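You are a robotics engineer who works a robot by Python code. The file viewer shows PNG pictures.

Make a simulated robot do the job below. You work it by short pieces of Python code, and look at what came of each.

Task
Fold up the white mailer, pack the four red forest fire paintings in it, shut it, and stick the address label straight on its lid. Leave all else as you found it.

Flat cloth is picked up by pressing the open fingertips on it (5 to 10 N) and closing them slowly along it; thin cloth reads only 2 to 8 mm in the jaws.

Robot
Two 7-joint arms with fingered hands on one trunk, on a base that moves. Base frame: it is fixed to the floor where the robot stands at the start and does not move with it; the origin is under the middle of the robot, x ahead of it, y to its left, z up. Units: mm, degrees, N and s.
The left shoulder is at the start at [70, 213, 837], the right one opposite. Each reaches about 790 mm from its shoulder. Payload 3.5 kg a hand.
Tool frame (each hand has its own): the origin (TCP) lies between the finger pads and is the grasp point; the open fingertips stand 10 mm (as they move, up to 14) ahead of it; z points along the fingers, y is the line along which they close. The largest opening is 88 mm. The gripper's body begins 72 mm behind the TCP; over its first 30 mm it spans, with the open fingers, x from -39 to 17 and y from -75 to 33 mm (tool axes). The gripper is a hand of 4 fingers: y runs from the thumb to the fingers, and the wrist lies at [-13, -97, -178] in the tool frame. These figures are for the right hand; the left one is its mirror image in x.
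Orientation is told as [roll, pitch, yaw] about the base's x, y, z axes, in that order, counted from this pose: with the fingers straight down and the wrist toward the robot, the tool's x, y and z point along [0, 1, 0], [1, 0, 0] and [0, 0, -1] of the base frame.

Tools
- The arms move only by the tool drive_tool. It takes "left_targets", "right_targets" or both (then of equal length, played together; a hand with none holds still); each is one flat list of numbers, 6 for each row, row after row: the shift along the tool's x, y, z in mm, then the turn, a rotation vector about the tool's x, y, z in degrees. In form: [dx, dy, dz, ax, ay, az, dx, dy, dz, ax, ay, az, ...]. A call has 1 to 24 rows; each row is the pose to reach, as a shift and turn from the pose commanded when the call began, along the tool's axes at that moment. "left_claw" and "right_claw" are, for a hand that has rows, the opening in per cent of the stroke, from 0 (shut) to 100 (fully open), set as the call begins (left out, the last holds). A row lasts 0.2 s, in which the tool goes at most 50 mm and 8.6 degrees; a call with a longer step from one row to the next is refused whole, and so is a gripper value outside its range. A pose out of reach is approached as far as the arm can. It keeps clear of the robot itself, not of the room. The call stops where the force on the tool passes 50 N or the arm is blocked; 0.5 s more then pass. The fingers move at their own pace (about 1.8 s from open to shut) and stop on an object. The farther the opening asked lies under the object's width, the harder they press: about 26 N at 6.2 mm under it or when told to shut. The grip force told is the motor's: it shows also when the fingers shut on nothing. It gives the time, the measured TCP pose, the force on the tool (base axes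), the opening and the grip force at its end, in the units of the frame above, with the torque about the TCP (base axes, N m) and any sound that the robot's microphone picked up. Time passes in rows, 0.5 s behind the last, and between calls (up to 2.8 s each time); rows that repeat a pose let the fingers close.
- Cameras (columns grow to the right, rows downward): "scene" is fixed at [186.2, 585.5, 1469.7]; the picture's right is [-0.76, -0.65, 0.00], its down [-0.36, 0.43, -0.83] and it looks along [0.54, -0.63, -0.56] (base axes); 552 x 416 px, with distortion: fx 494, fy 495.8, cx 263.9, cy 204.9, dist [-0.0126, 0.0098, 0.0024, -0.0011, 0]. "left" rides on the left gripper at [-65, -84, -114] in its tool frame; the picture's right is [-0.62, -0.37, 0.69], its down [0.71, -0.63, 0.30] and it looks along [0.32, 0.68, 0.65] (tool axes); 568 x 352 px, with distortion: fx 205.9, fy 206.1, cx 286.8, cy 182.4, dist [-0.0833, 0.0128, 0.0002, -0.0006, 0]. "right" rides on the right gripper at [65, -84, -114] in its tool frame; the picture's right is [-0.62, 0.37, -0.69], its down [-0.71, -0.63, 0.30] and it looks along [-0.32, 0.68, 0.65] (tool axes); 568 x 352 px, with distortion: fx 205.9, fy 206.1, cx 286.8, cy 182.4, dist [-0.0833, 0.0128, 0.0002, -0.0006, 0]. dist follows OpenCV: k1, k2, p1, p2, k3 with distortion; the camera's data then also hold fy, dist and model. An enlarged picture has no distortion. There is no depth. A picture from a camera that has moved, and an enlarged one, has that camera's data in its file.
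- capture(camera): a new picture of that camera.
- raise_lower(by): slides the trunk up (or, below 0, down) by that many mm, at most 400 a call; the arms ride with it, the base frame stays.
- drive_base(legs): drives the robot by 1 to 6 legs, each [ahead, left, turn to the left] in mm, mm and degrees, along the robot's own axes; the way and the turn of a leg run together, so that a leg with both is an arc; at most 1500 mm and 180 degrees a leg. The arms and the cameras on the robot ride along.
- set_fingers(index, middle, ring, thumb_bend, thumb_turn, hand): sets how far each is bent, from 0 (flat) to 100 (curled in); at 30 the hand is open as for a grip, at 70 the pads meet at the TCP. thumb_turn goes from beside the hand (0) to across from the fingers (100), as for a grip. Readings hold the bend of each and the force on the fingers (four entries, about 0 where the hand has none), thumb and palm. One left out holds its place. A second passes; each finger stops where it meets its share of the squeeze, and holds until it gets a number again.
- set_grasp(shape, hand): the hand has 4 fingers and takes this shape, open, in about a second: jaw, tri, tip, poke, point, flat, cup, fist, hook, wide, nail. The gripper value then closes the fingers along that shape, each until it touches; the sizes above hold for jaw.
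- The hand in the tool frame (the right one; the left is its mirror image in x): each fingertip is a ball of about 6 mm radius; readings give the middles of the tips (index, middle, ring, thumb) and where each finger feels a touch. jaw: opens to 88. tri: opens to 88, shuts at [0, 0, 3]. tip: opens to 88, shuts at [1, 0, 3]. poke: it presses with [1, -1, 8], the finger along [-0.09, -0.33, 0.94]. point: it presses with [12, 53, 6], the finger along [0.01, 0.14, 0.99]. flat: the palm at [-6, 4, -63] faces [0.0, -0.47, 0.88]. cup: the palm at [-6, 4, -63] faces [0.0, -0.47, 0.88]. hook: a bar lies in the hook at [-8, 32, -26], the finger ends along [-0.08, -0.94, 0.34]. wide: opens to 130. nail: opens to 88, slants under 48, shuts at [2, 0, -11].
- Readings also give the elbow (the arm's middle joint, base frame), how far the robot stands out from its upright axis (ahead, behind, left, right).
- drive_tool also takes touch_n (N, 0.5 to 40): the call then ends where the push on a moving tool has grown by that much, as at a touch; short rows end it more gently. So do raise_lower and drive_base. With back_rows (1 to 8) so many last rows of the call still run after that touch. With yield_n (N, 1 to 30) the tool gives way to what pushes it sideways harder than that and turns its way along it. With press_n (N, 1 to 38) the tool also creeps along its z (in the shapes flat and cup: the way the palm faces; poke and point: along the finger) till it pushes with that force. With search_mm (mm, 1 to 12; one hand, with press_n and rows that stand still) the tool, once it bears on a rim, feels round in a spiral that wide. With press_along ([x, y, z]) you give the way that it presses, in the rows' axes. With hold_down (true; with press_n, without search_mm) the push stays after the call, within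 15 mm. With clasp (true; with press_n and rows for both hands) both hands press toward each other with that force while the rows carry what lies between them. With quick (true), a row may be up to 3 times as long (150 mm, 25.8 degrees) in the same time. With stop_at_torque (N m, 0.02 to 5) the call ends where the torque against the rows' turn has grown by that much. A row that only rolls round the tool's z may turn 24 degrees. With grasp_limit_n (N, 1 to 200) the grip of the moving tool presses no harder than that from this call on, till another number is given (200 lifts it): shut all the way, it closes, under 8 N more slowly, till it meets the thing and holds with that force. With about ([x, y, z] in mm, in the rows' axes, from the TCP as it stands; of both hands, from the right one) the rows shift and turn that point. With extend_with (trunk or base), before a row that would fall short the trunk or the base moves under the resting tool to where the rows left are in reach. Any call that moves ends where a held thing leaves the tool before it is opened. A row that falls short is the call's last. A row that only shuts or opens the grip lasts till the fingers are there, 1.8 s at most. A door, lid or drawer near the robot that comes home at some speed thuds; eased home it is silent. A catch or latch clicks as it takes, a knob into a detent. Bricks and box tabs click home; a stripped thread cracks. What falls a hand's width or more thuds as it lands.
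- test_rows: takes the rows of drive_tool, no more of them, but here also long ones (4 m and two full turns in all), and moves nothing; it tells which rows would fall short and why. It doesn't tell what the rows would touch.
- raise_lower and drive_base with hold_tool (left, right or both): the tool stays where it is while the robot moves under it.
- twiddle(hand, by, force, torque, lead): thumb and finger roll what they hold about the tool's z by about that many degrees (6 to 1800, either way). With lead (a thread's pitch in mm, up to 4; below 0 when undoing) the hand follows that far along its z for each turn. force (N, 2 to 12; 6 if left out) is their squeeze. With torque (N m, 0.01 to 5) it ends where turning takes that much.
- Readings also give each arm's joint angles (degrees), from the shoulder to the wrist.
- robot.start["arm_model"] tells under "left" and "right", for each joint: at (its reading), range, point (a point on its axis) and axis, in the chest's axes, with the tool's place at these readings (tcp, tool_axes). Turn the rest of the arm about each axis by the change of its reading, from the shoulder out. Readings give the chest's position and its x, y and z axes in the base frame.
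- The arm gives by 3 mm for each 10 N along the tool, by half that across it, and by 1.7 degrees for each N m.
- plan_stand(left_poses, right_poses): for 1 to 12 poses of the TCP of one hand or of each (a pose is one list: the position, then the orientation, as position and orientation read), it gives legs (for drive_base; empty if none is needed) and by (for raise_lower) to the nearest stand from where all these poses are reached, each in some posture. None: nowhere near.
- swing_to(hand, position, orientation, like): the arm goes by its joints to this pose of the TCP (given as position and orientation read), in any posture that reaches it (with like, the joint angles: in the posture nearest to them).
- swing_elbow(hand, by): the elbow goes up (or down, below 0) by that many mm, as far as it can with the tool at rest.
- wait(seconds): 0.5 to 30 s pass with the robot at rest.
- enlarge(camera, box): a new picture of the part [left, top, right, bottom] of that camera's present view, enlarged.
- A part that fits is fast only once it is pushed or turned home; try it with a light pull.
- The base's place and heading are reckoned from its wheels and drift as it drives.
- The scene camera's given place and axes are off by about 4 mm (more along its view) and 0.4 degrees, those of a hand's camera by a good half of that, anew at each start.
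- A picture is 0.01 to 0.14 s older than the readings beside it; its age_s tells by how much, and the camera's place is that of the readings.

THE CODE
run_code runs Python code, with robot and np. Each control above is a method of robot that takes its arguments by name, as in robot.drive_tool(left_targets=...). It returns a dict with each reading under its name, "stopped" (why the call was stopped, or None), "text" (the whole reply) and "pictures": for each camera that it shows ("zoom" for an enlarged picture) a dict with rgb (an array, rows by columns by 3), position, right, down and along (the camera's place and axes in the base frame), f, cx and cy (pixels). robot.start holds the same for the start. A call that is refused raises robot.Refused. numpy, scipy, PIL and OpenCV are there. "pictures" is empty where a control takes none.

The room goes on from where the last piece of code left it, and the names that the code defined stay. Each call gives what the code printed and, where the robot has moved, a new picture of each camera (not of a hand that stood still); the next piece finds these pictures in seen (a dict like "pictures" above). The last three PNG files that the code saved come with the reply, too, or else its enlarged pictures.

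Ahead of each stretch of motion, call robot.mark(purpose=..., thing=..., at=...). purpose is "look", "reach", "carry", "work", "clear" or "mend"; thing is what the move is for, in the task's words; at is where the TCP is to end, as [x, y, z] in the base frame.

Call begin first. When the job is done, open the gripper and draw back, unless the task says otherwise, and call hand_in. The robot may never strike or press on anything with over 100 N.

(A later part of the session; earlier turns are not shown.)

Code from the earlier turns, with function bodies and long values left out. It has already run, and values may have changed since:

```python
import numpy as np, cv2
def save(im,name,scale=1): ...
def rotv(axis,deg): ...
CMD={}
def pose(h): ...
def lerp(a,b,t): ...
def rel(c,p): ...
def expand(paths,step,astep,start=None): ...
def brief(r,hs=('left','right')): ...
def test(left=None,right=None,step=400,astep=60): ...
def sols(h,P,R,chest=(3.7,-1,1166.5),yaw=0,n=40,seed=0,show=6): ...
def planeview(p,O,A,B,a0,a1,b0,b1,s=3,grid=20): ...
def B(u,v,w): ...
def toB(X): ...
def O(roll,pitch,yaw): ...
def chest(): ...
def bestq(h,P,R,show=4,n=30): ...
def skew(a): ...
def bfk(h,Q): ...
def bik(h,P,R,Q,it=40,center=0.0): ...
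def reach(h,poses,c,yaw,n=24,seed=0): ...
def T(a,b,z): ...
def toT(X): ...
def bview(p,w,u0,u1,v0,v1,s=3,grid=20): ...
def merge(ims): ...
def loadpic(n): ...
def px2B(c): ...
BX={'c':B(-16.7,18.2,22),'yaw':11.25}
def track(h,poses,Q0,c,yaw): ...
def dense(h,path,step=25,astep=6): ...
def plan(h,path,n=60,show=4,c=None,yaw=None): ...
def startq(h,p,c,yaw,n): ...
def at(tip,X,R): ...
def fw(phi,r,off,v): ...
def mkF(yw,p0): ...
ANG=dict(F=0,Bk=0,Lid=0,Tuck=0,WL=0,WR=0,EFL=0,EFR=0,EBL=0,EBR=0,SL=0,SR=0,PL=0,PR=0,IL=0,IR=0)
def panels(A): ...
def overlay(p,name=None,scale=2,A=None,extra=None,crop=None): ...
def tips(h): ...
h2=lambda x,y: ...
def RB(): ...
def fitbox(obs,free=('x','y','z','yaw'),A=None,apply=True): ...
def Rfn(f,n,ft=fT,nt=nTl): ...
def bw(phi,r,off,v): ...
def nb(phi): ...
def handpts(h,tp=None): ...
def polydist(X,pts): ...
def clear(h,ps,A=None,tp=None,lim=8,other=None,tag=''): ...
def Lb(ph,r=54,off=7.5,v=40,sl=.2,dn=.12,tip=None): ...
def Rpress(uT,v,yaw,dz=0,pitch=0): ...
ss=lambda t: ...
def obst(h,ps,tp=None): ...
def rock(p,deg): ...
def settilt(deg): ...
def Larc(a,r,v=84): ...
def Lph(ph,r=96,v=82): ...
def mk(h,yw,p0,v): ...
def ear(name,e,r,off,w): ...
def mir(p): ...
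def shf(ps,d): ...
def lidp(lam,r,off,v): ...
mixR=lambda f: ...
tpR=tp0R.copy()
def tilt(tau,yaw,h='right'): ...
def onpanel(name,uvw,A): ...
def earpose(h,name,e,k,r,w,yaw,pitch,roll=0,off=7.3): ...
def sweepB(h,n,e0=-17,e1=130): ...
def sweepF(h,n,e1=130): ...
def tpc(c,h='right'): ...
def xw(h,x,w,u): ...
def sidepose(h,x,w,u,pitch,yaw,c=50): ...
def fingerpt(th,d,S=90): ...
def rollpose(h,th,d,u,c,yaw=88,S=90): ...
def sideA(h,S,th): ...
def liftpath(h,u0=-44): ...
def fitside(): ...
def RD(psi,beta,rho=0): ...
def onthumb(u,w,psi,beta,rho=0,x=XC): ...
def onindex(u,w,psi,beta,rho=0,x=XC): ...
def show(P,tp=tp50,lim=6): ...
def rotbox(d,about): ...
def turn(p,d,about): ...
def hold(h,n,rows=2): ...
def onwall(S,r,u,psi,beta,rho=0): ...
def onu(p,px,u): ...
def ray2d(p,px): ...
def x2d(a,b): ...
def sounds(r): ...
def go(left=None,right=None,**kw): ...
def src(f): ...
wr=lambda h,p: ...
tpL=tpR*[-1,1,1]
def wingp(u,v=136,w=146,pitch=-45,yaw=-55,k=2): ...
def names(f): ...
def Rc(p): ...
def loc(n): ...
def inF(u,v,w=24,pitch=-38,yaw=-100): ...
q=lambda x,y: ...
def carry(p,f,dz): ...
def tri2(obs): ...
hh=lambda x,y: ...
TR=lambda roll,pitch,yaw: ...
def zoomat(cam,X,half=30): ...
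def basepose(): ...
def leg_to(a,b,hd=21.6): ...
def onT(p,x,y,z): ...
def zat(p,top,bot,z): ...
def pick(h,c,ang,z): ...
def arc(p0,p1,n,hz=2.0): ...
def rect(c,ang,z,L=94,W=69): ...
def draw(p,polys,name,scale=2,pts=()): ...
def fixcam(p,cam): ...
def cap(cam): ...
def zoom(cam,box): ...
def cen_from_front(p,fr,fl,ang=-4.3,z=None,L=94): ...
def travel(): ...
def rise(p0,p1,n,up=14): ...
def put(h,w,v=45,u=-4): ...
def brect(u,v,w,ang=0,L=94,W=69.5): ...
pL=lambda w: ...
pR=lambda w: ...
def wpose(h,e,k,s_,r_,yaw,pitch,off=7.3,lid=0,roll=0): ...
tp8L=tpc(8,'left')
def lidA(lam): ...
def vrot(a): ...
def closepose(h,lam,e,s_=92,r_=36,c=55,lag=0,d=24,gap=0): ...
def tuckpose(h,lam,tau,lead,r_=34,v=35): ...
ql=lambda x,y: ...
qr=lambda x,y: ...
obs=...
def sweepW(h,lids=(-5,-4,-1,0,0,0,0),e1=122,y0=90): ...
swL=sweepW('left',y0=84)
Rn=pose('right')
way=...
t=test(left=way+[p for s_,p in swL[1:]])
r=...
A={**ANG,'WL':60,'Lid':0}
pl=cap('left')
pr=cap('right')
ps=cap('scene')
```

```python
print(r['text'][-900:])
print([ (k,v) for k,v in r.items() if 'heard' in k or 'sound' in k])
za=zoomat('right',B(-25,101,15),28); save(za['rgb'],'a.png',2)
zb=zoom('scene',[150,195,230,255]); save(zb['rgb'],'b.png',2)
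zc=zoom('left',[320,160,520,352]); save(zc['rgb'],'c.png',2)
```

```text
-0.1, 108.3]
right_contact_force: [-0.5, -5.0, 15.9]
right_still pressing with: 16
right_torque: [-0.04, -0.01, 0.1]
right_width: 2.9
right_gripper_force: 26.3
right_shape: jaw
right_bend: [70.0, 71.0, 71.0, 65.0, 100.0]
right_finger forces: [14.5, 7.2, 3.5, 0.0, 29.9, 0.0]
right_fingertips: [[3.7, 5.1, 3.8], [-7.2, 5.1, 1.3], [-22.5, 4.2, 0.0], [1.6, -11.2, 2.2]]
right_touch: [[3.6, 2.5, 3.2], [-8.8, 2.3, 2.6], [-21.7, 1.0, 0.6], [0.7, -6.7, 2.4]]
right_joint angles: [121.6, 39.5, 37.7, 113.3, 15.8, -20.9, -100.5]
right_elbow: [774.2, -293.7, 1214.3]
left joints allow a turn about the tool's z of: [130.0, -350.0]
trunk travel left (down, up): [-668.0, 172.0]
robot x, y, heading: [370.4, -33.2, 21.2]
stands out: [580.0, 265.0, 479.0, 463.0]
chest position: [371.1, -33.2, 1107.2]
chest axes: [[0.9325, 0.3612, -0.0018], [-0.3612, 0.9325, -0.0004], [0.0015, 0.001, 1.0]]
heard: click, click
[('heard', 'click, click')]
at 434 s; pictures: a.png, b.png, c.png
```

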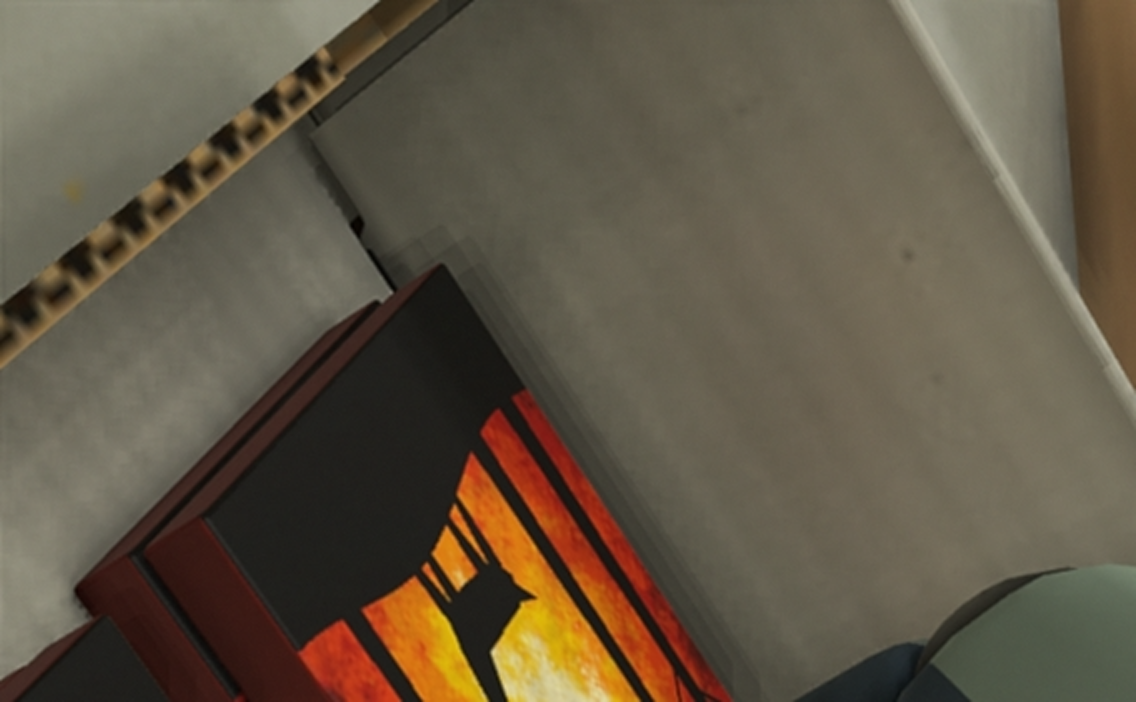

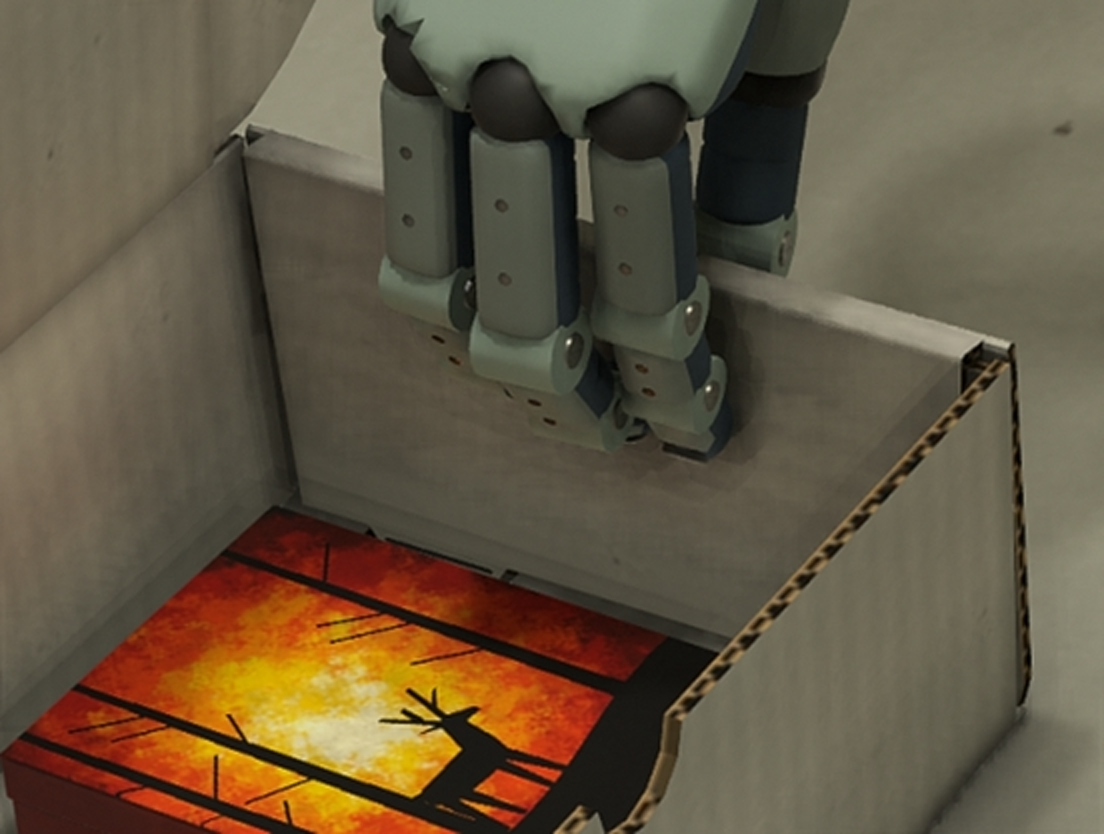

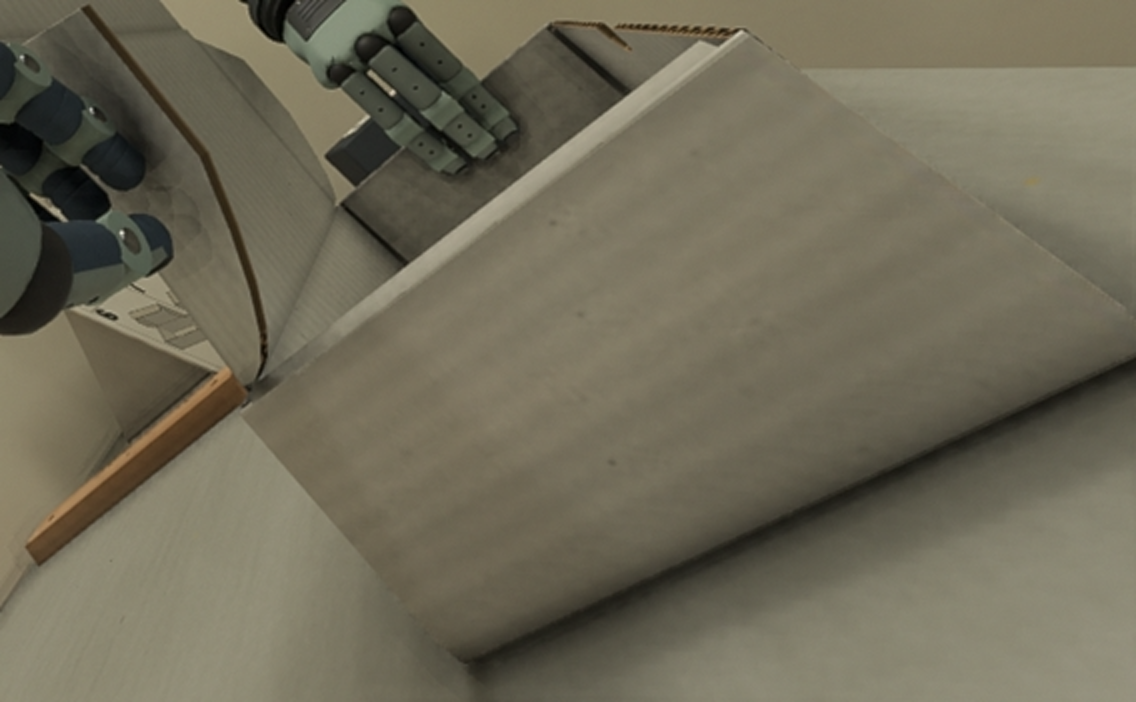

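```python
swL=sweepW('left',lids=(-5,-4,-1,5,5,3,2),y0=84,e1=124)
r=go(left=dense('left',[p for s_,p in swL[4:]],9,6)+[swL[-1][1]]*5)
A={**ANG,'WL':122,'Lid':2}
pl=cap('left'); overlay(pl,'l.png',scale=3,crop=(130,30,470,352),A=A); pr=cap('right'); overlay(pr,'r.png',scale=2,A=A); ps=cap('scene'); save(ps['rgb'][110:330,40:260],'s.png',4)
```

```text
t 436.6 stopped: None
  left [801.8, 201.3, 929.5] [-0.2, -60.2, -46.6] F [0.1, 1.8, 1.6] T [-0.03, -0.03, 0.03] w 7.4 ff [0.0, 1.7, 0.0, 0.1, 0.0, 0.0] q [55.6, 59.3, 97.4, 107.4, -14.4, -25.2, -111.9]
  > left_mean force: [-1.3, 1.14, 0.52]
  > left_touch: [-, [13.5, 14.2, 7.0], -, -]
  > right_mean force: [-0.16, -3.13, 15.38]
  > right_touch: [[3.8, 1.5, 2.9], [-8.1, 2.0, 1.4], [-21.7, 0.3, -0.1], [0.9, -6.7, 1.8]]
  > left joints allow a turn about the tool's z of: [130.0, -90.0]
at 437 s; pictures: scene, left, l.png, r.png, s.png
```

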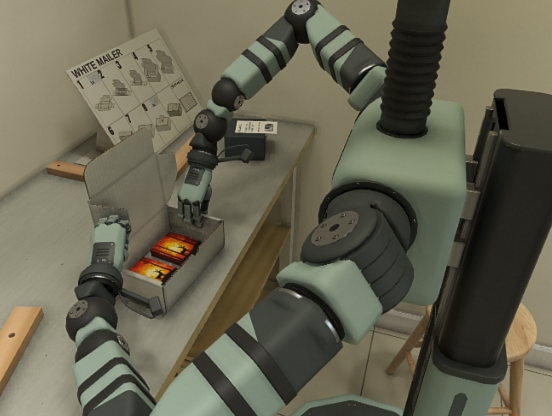

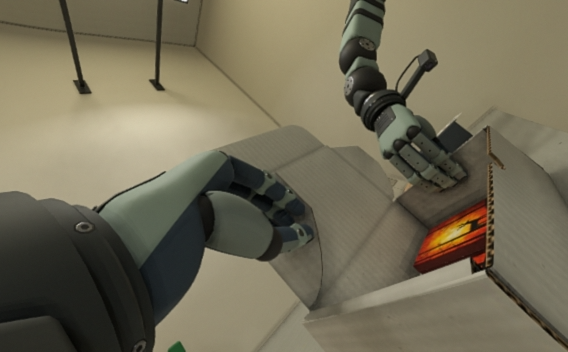

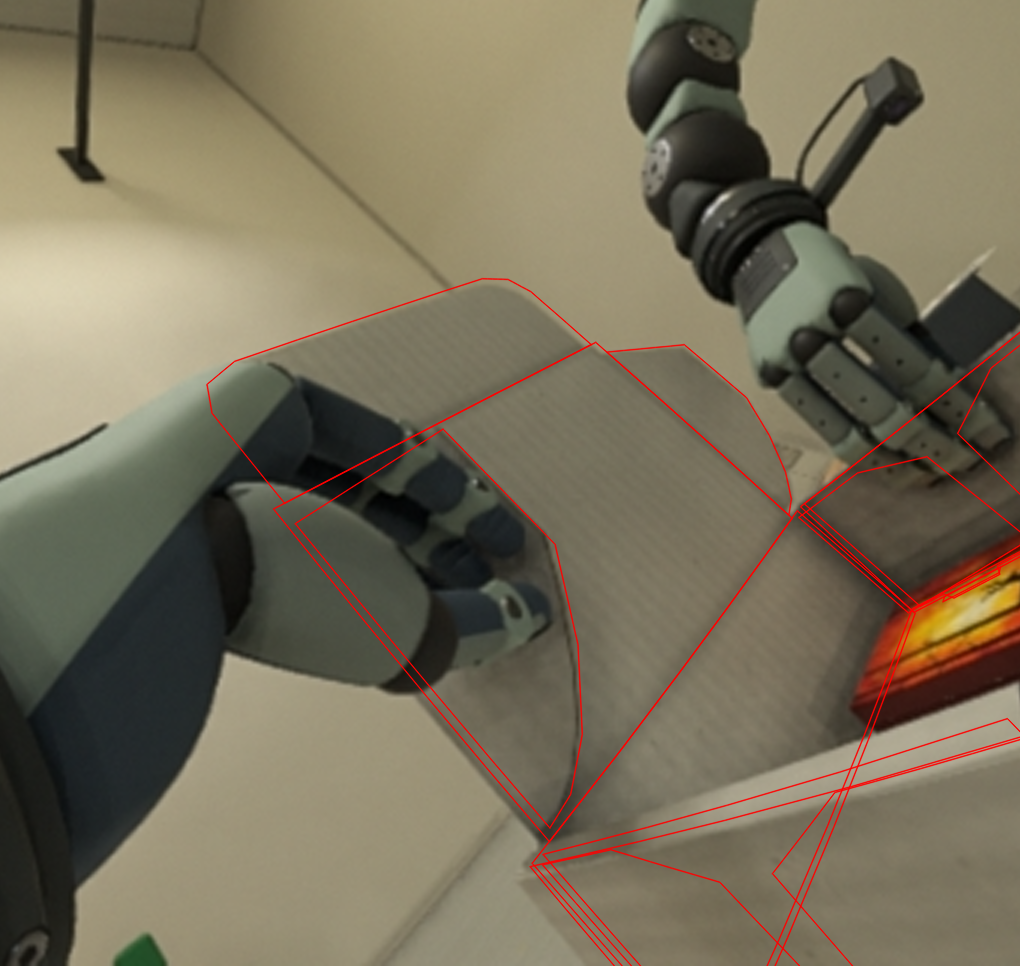

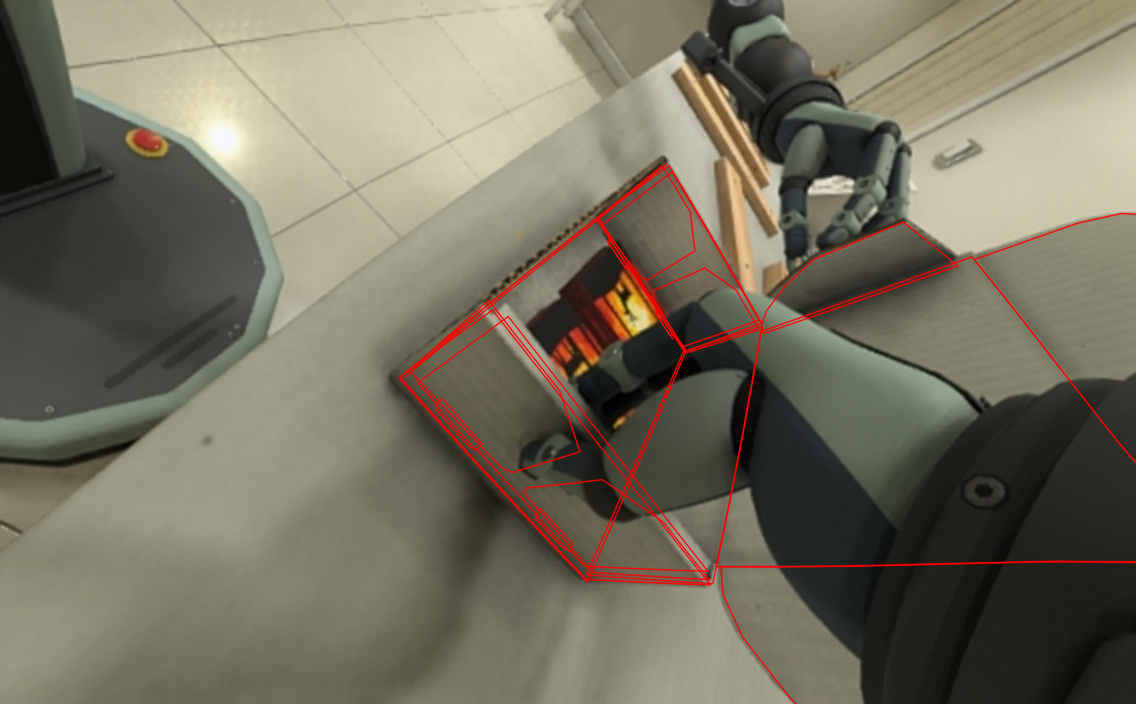

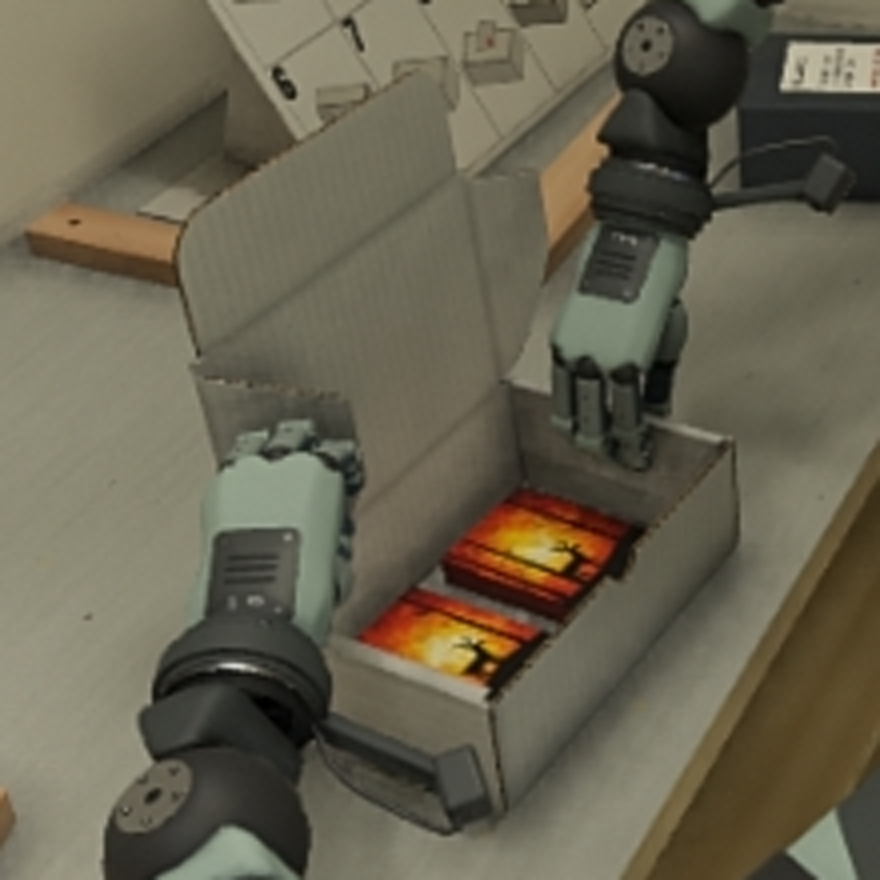

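```python
def tuckpose(h,lam,tau,lead,r_=32,v=42,tl=20,up_=0):
    sg=1 if h=='left' else -1
    X=onpanel('Tuck',(265+r_,sg*v,0),{**ANG,'Lid':lidA(lam),'Tuck':tau})
    Rm=O(0,(lam-90)-tau-lead,0)@rotv([0,1,0],-sg*tl)
    P,_=at(np.array([0,0,2.5]),X,Rm); return (P-Rm[:,2]*up_,Rm)
ANG.update({'Lid':2,'WL':62}); lam0=180-ANG['Bk']-ANG['Lid']
p=tuckpose('left',lam0,0,15); print(toB(p[0]),toB(wr('left',p)))
tk=[(lam0,0,15),(lam0,0,30),(lam0+2,20,31),(lam0+4,42,26),(lam0+6,65,14),(lam0+8,90,0),(lam0+10,120,-14)]
for l,t_,ld in tk:
    p=tuckpose('left',l,t_,ld); clear('left',p,A={**ANG,'Lid':lidA(l),'Tuck':t_},tp=tpL,lim=12,other=(Rn,tpR),tag='tau%d wrist %s'%(t_,toB(wr('left',p)).round()))
pre=tuckpose('left',lam0,0,15,up_=55)
back=[swL[5][1],swL[4][1],wpose('left',62,0,68,52,80,-60,off=12,lid=2)]
way=[(B(5,150,175),O(0,-52,-62)),(B(20,115,245),O(0,-35,-38)),pre]
for i,p in enumerate(dense('left',back+way,25,7)[4:]): clear('left',p,tp=tpc(45,'left'),lim=14,tag=str(i))
t=test(left=back+way+[tuckpose('left',*q) for q in tk]); print(t['text'][:300])
```

```text
[ 71.53544409  42.85505036 230.88366336] [-61.97272844 115.95063994 365.39984325]
tau0 wrist [-62. 116. 365.] {'Tuck:index2': -9, 'Tuck:middle2': -7, 'Tuck:thumb2': -7, 'Tuck:ring2': -4, 'Tuck:index1': -4, 'Tuck:middle1': 3, 'Tuck:ring1': 3, 'Tuck:thumb1': 11}
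tau0 wrist [-93. 116. 326.] {'Tuck:middle2': -6, 'Tuck:thumb2': -6, 'Tuck:index2': -5, 'Tuck:middle1': -5, 'Tuck:ring1': -4, 'Tuck:ring2': -4, 'Tuck:index1': 1}
tau20 wrist [-121.  116.  265.] {'Tuck:middle2': -6, 'Tuck:thumb2': -6, 'Tuck:index2': -5, 'Tuck:middle1': -5, 'Tuck:ring1': -5, 'Tuck:ring2': -5, 'Tuck:index1': 2}
tau42 wrist [-130.  116.  209.] {'Tuck:middle2': -7, 'Tuck:thumb2': -7, 'Tuck:index2': -5, 'Tuck:middle1': -3, 'Tuck:ring1': -3, 'Tuck:ring2': -3, 'Tuck:index1': -1}
tau65 wrist [-129.  116.  170.] {'Tuck:index2': -8, 'Tuck:middle2': -7, 'Tuck:thumb2': -7, 'Tuck:ring2': -4, 'Tuck:index1': -4, 'Tuck:middle1': 3, 'Tuck:ring1': 3, 'Tuck:thumb1': 11}
tau90 wrist [-119.  116.  129.] {'Tuck:index2': -7, 'Tuck:middle2': -7, 'Tuck:thumb2': -7, 'Tuck:ring2': -5, 'Tuck:index1': 2, 'Tuck:thumb1': 4, 'Tuck:ring1': 9, 'Tuck:middle1': 11}
tau120 wrist [-91. 116.  72.] {'F:wrist': -25, 'SL:wrist': -24, 'EFL:wrist': -23, 'IL:wrist': -19, 'F:cam': -9, 'Tuck:thumb2': -8, 'Tuck:ring2': -7, 'Tuck:index2': -6, 'Tuck:middle2': -6, 'Tuck:thumb1': 0, 'IL:flange': 2, 'SL:flange': 3, 'EFL:flange': 5, 'F:flange': 7, 'Tuck:index1': 9}
0 {'WL:index2': -2, 'WL:middle2': 7}
1 {'WL:index2': -3, 'WL:middle2': 7}
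2 {'WL:index2': 3, 'WL:middle2': 8}
3 {}
4 {}
5 {}
6 {}
7 {}
8 {}
9 {}
10 {'Tuck:middle2': 13}
11 {'Tuck:middle2': 9, 'Tuck:index2': 11}
12 {'Tuck:middle2': 9, 'Tuck:index2': 10, 'Tuck:ring2': 13}
13 {'Tuck:middle2': 12}
14 {}
every row is in reach
left fingertips at the last pose, as now bent (base frame): [[853.0, 168.0, 995.0], [855.0, 182.0, 994.0], [853.0, 196.0, 996.0], [855.0, 174.0, 975.0]]
every row is in reach
left fingertips at the last pose, as now bent (base frame): [[853.0, 168.0, 995.0], [855.0, 182.0, 994.0], [853.0, 196.0, 996.0], [855.0, 174.0, 975.0]]
at 437 s; pictures: scene
```

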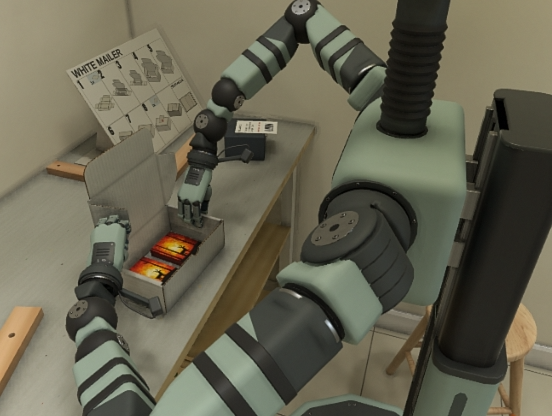

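```python
tp3L=tpc(3,'left')
tk=[(lam0,0,15),(lam0,0,34),(lam0+3,20,36),(lam0+7,42,28),(lam0+11,65,12),(lam0+15,90,-4),(lam0+18,118,-20)]
for l,t_,ld in tk:
    p=tuckpose('left',l,t_,ld,r_=33); clear('left',p,A={**ANG,'Lid':lidA(l),'Tuck':t_},tp=tp3L,lim=22,other=(Rn,tpR),tag='tau%d wrist %s'%(t_,toB(wr('left',p)).round()))
t=test(left=back+way+[tuckpose('left',*q,r_=33) for q in tk]); print(t['text'][:30])
```

```text
tau0 wrist [-62. 116. 366.] {'Tuck:index2': -4, 'Tuck:index1': -1, 'Tuck:middle2': 0, 'Tuck:ring2': 0, 'Tuck:thumb2': 2, 'Tuck:ring1': 9, 'Tuck:middle1': 10, 'Tuck:thumb1': 15}
tau0 wrist [-99. 116. 315.] {'Tuck:index2': -7, 'Tuck:middle2': -1, 'Tuck:ring1': 0, 'Tuck:ring2': 0, 'Tuck:middle1': 1, 'Tuck:index1': 1, 'Tuck:thumb2': 1}
tau20 wrist [-121.  116.  253.] {'Tuck:index2': -8, 'Tuck:middle2': -2, 'Tuck:ring1': -1, 'Tuck:ring2': -1, 'Tuck:middle1': 1, 'Tuck:thumb2': 1, 'Tuck:index1': 2}
tau42 wrist [-122.  116.  214.] {'Tuck:index2': -7, 'Tuck:index1': -1, 'Tuck:middle2': 0, 'Tuck:ring2': 1, 'Tuck:thumb2': 2, 'Tuck:ring1': 3, 'Tuck:middle1': 4, 'Tuck:thumb1': 22}
tau65 wrist [-120.  116.  194.] {'Tuck:index2': -2, 'Tuck:middle2': 0, 'Tuck:ring2': 0, 'Tuck:index1': 0, 'Tuck:thumb2': 2, 'Tuck:ring1': 10, 'Tuck:middle1': 12, 'Tuck:thumb1': 13}
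tau90 wrist [-114.  116.  165.] {'Tuck:index2': -1, 'Tuck:middle2': -1, 'Tuck:ring2': -1, 'Tuck:thumb2': 2, 'Tuck:thumb1': 6, 'Tuck:index1': 8, 'Tuck:ring1': 18, 'Lid:ring2': 20, 'Tuck:middle1': 20, 'Lid:middle2': 22}
tau118 wrist [-100.  116.  119.] {'Tuck:thumb2': -5, 'Tuck:ring2': -4, 'Tuck:middle2': -2, 'Tuck:index2': -1, 'Tuck:thumb1': 1, 'Lid:ring2': 16, 'Tuck:index1': 16, 'F:wrist': 17, 'SL:wrist': 18, 'Lid:middle2': 19, 'EFL:wrist': 19, 'Lid:thumb2': 20, 'IL:wrist': 20}
every row is in reach
left fingertips at the last pose, as now bent (base frame): [[870.0, 173.0, 996.0], [872.0, 186.0, 994.0], [870.0, 201.0, 994.0], [867.0, 177.0, 976.0]]
every row is in reach
left fin
at 437 s; pictures: scene
```

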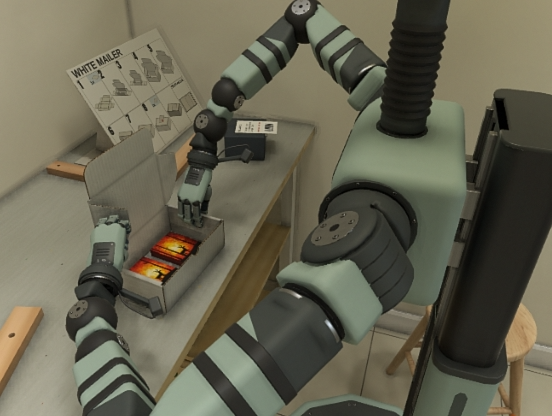

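```python
pre=tuckpose('left',lam0,0,10,r_=33,up_=52)
robot.mark(purpose='clear',thing='white mailer (left lid wing)',at=[float(x) for x in back[-1][0]])
r=go(left=dense('left',back,16,7),quiet=True)
robot.mark(purpose='reach',thing='white mailer (tuck flap)',at=[float(x) for x in pre[0]])
r=go(left=dense('left',way[:2]+[pre],30,8),left_claw=45)
pl=cap('left'); overlay(pl,'l.png',scale=2); pr=cap('right'); overlay(pr,'r.png',scale=2); ps=cap('scene'); save(ps['rgb'][60:330,20:280],'s.png',3)
```

```text
resync left
t 442.2 stopped: None
  left [850.9, 190.9, 1084.0] [-20.2, -8.9, 13.4] F [0.3, 0.7, 0.3] T [-0.01, 0.02, -0.01] w 38.4 ff [0.1, 0.0, 0.1, 0.1, 0.0, 0.0] q [112.9, 33.9, 100.2, 105.4, 71.5, 10.7, -18.3]
  > right_touch: [[3.9, 3.1, 2.9], [-7.4, 2.1, 1.9], [-21.6, 1.5, -0.2], [0.6, -6.5, 2.4]]
  > left joints allow a turn about the tool's z of: [250.0, -90.0]
at 442 s; pictures: scene, left, l.png, r.png, s.png
```

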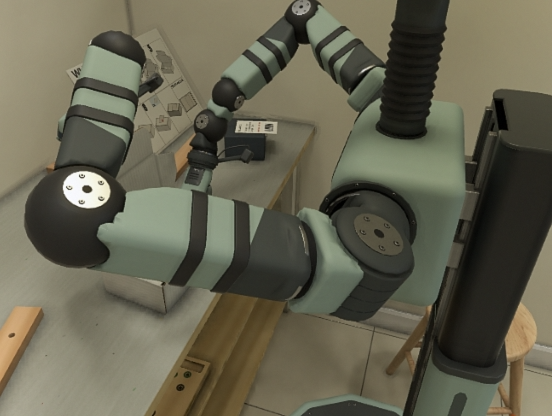

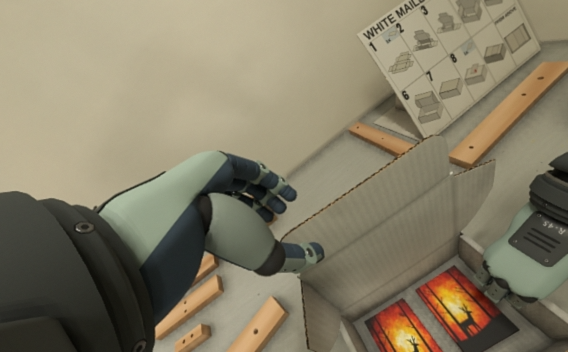

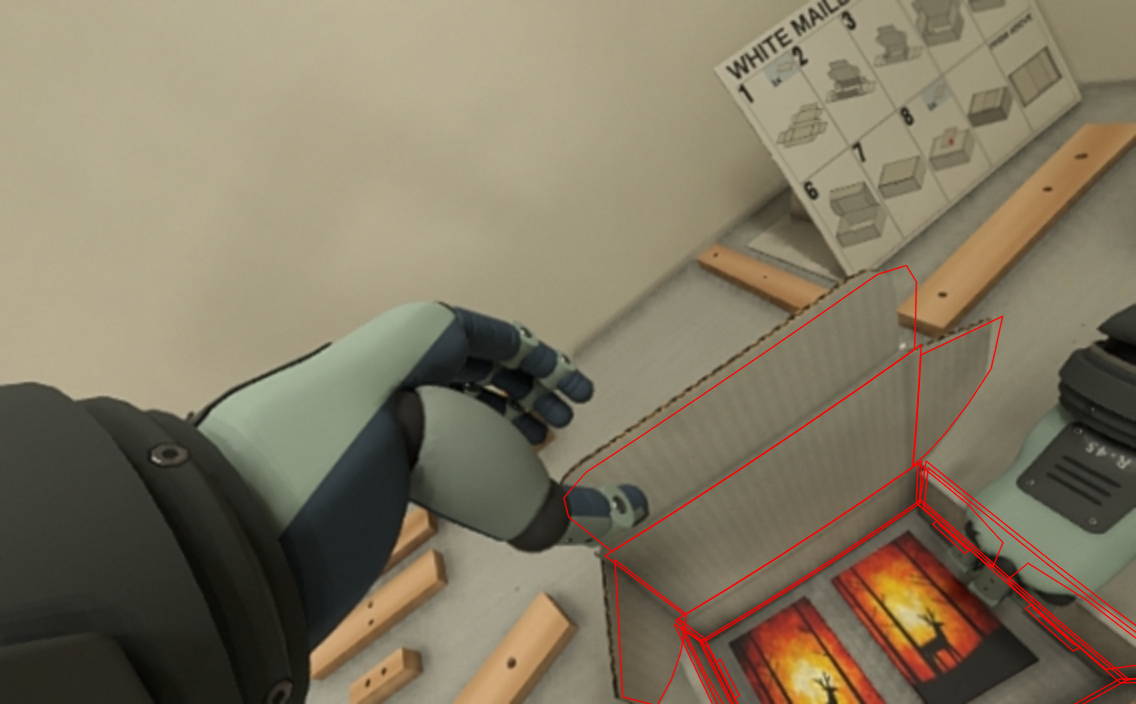

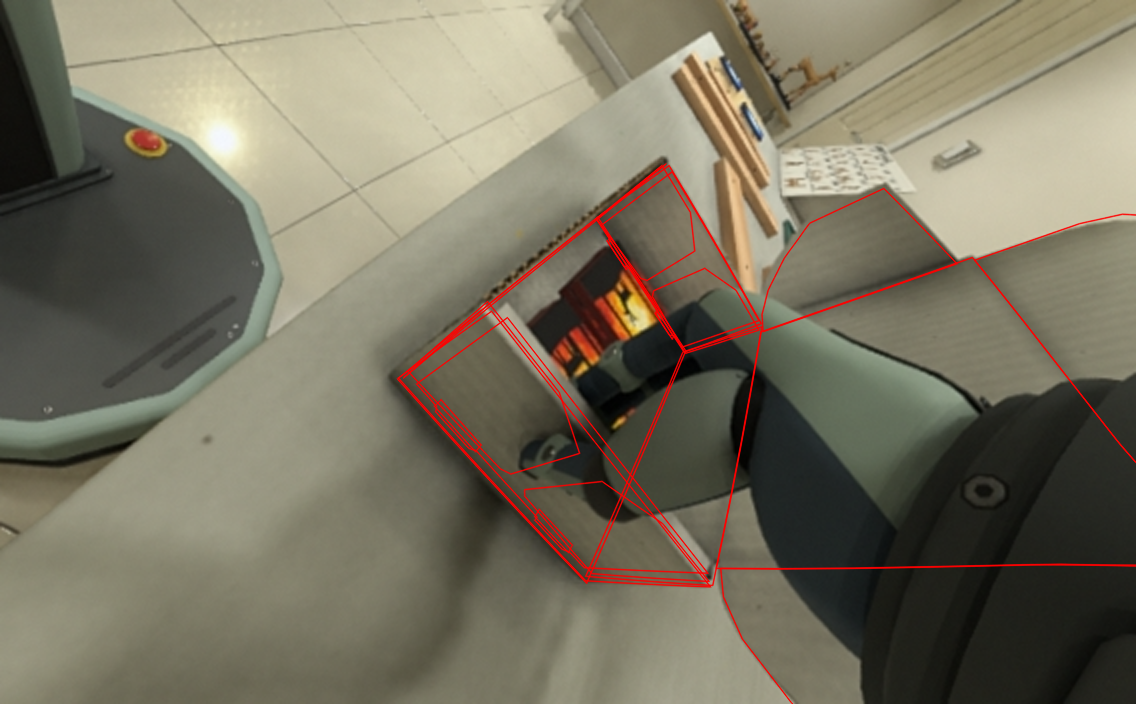

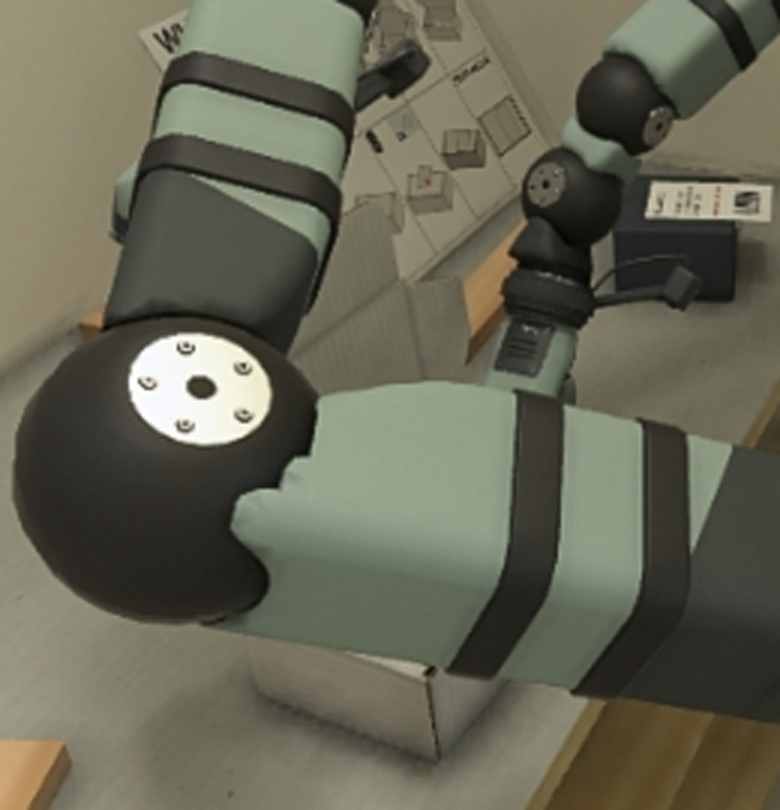

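```python
zsh=zoom('left',[400,15,545,135]); save(zsh['rgb'],'sheet.png',2)
lam0=92
g0=tuckpose('left',lam0,0,10,r_=33)
r=go(left=[lerp(CMD['left'],g0,f) for f in(.45,.85,1)]+[g0]*4,left_claw=0,quiet=True) if False else go(left=[lerp(CMD['left'],g0,f) for f in(.45,.85,1)],left_claw=30,quiet=True)
r=go(left=[g0]*4,left_claw=0,grasp_limit_n=20)
tk=[(lam0,2,22),(lam0+1,10,26),(lam0+3,22,26),(lam0+7,42,20),(lam0+11,65,8),(lam0+15,90,-6),(lam0+18,118,-20)]
TK=[tuckpose('left',*q,r_=33) for q in tk]
robot.mark(purpose='work',thing='white mailer (fold the tuck flap)',at=[float(x) for x in TK[-1][0]])
r=go(left=dense('left',TK[:4],8,5),touch_n=14)
A={**ANG,'Lid':lidA(tk[3][0]),'Tuck':tk[3][1]}
pl=cap('left'); overlay(pl,'l.png',scale=2,A=A); pr=cap('right'); overlay(pr,'r.png',scale=2,A=A)
```

```text
resync left
t 444.5 stopped: None
  left [865.3, 175.8, 1036.8] [-19.8, -7.7, 13.2] F [-0.2, 0.0, 1.5] T [-0.03, 0.0, 0.02] w 0.0 ff [0.6, 1.2, 1.0, 0.0, 2.7, 0.1] q [108.6, 31.3, 96.2, 105.4, 67.3, 15.5, -18.2]
  > left_mean force: [0.02, 0.01, 0.19]
  > left_touch: [[-6.1, 1.9, 2.4], [9.1, 0.8, 2.4], [23.2, 0.2, 0.1], [-0.4, -2.3, 5.3]]
  > right_mean force: [-0.93, -1.22, 15.32]
  > right_touch: [[4.0, 2.7, 2.5], [-7.8, 2.8, 2.4], [-21.4, 1.0, 0.1], [1.2, -7.2, 2.6]]
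  > left joints allow a turn about the tool's z of: [240.0, -90.0]
t 446.9 stopped: None
  left [859.1, 174.6, 1028.2] [-19.5, -52.5, 12.7] F [-0.8, -2.6, 3.1] T [0.05, 0.22, -0.16] w 0.0 ff [14.9, 6.9, 3.7, 0.1, 25.0, 0.1] q [85.4, 43.0, 74.3, 128.6, -38.4, 57.2, -107.4]
  > left_touch: [[-4.4, 3.6, 1.3], [6.6, 1.6, 3.4], [22.9, 0.6, -0.3], [-0.3, -1.0, 4.3]]
  > right_touch: [[4.4, 3.0, 3.1], [-8.2, 2.1, 2.1], [-22.5, 2.0, 0.1], [0.9, -6.5, 1.4]]
  > left joints allow a turn about the tool's z of: [180.0, -10.0]
at 447 s; pictures: scene, left, sheet.png, l.png, r.png
```

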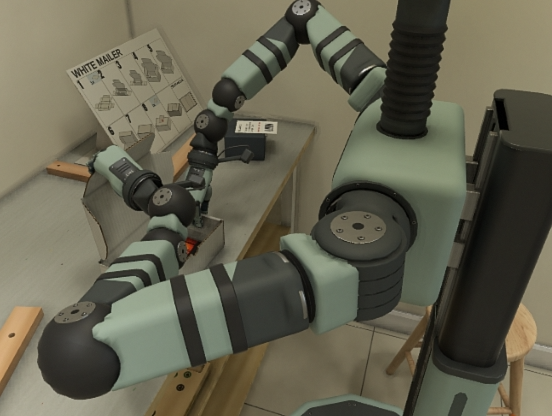

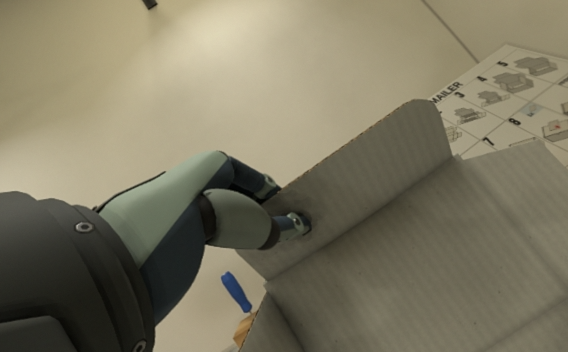

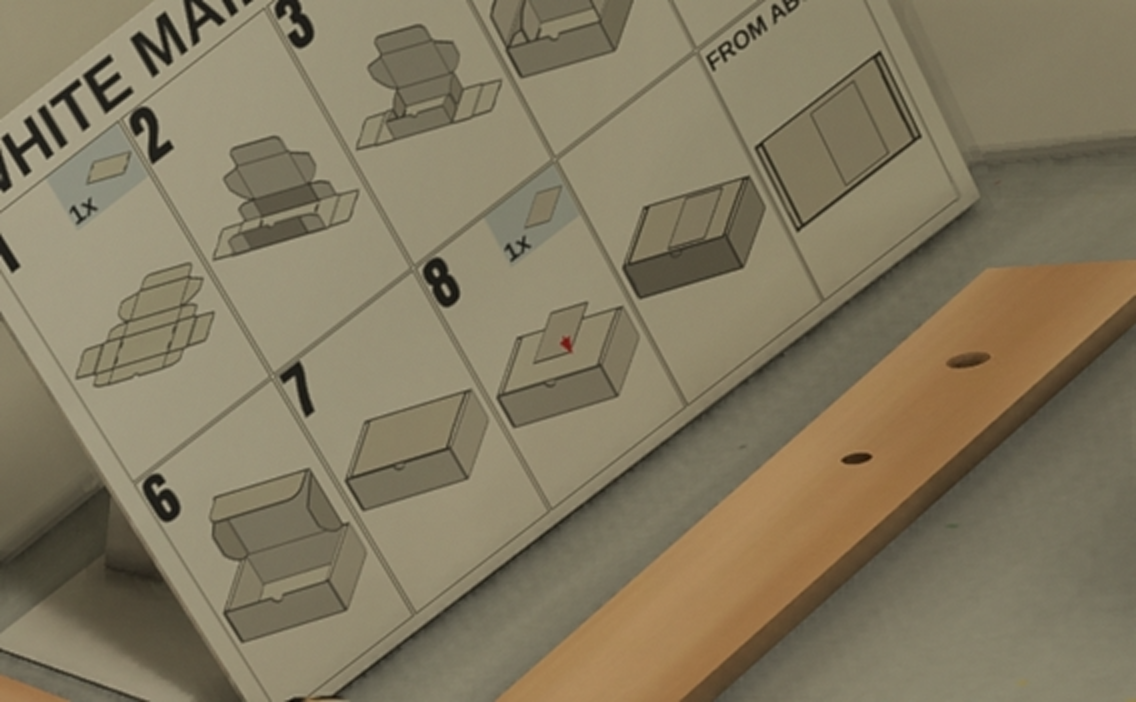

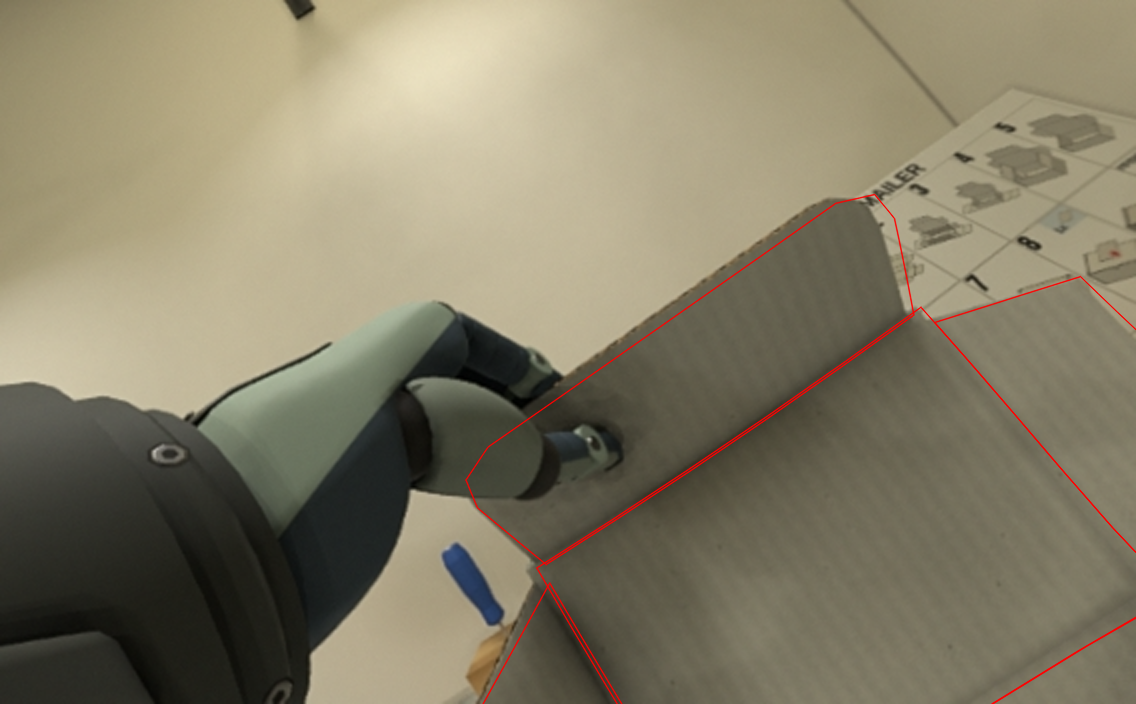

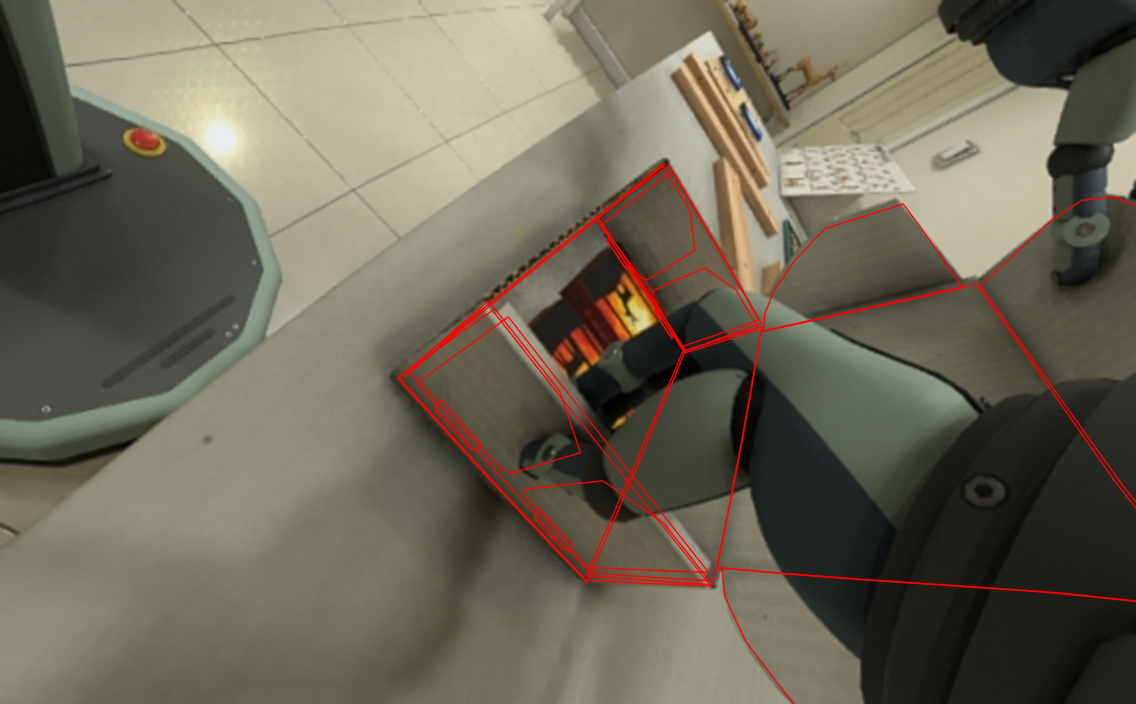

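```python
r=go(left=dense('left',TK[4:],8,4)+[TK[-1]]*3,touch_n=14)
A={**ANG,'Lid':lidA(tk[-1][0]),'Tuck':tk[-1][1]}
pl=cap('left'); overlay(pl,'l.png',scale=2,A=A); pr=cap('right'); overlay(pr,'r.png',scale=2,A=A); ps=cap('scene'); overlay(ps,'s.png',scale=4,crop=(30,110,270,340),A=A)
```

```text
off left 6.3 0.7
t 449.4 stopped: None
  left [870.6, 177.2, 992.3] [-18.7, -78.6, 12.3] F [3.1, -5.2, 9.4] T [0.26, -0.1, -0.04] w 0.0 ff [8.9, 10.4, 6.6, 0.0, 16.9, 0.0] q [63.0, 32.5, 71.8, 109.6, -75.3, 19.4, -139.2]
  > left_mean force: [2.11, -4.51, 8.74]
  > left_touch: [[-5.0, 2.7, 3.4], [12.4, 3.3, 5.6], [24.4, 2.9, 1.0], [1.3, -0.8, 1.4]]
  > right_mean force: [-0.04, 0.6, 16.68]
  > right_touch: [[4.0, 2.2, 3.2], [-7.9, 1.6, 2.2], [-22.3, 0.8, 0.2], [1.0, -7.5, 2.2]]
  > left joints allow a turn about the tool's z of: [160.0, -80.0]
at 449 s; pictures: scene, left, l.png, r.png, s.png
```

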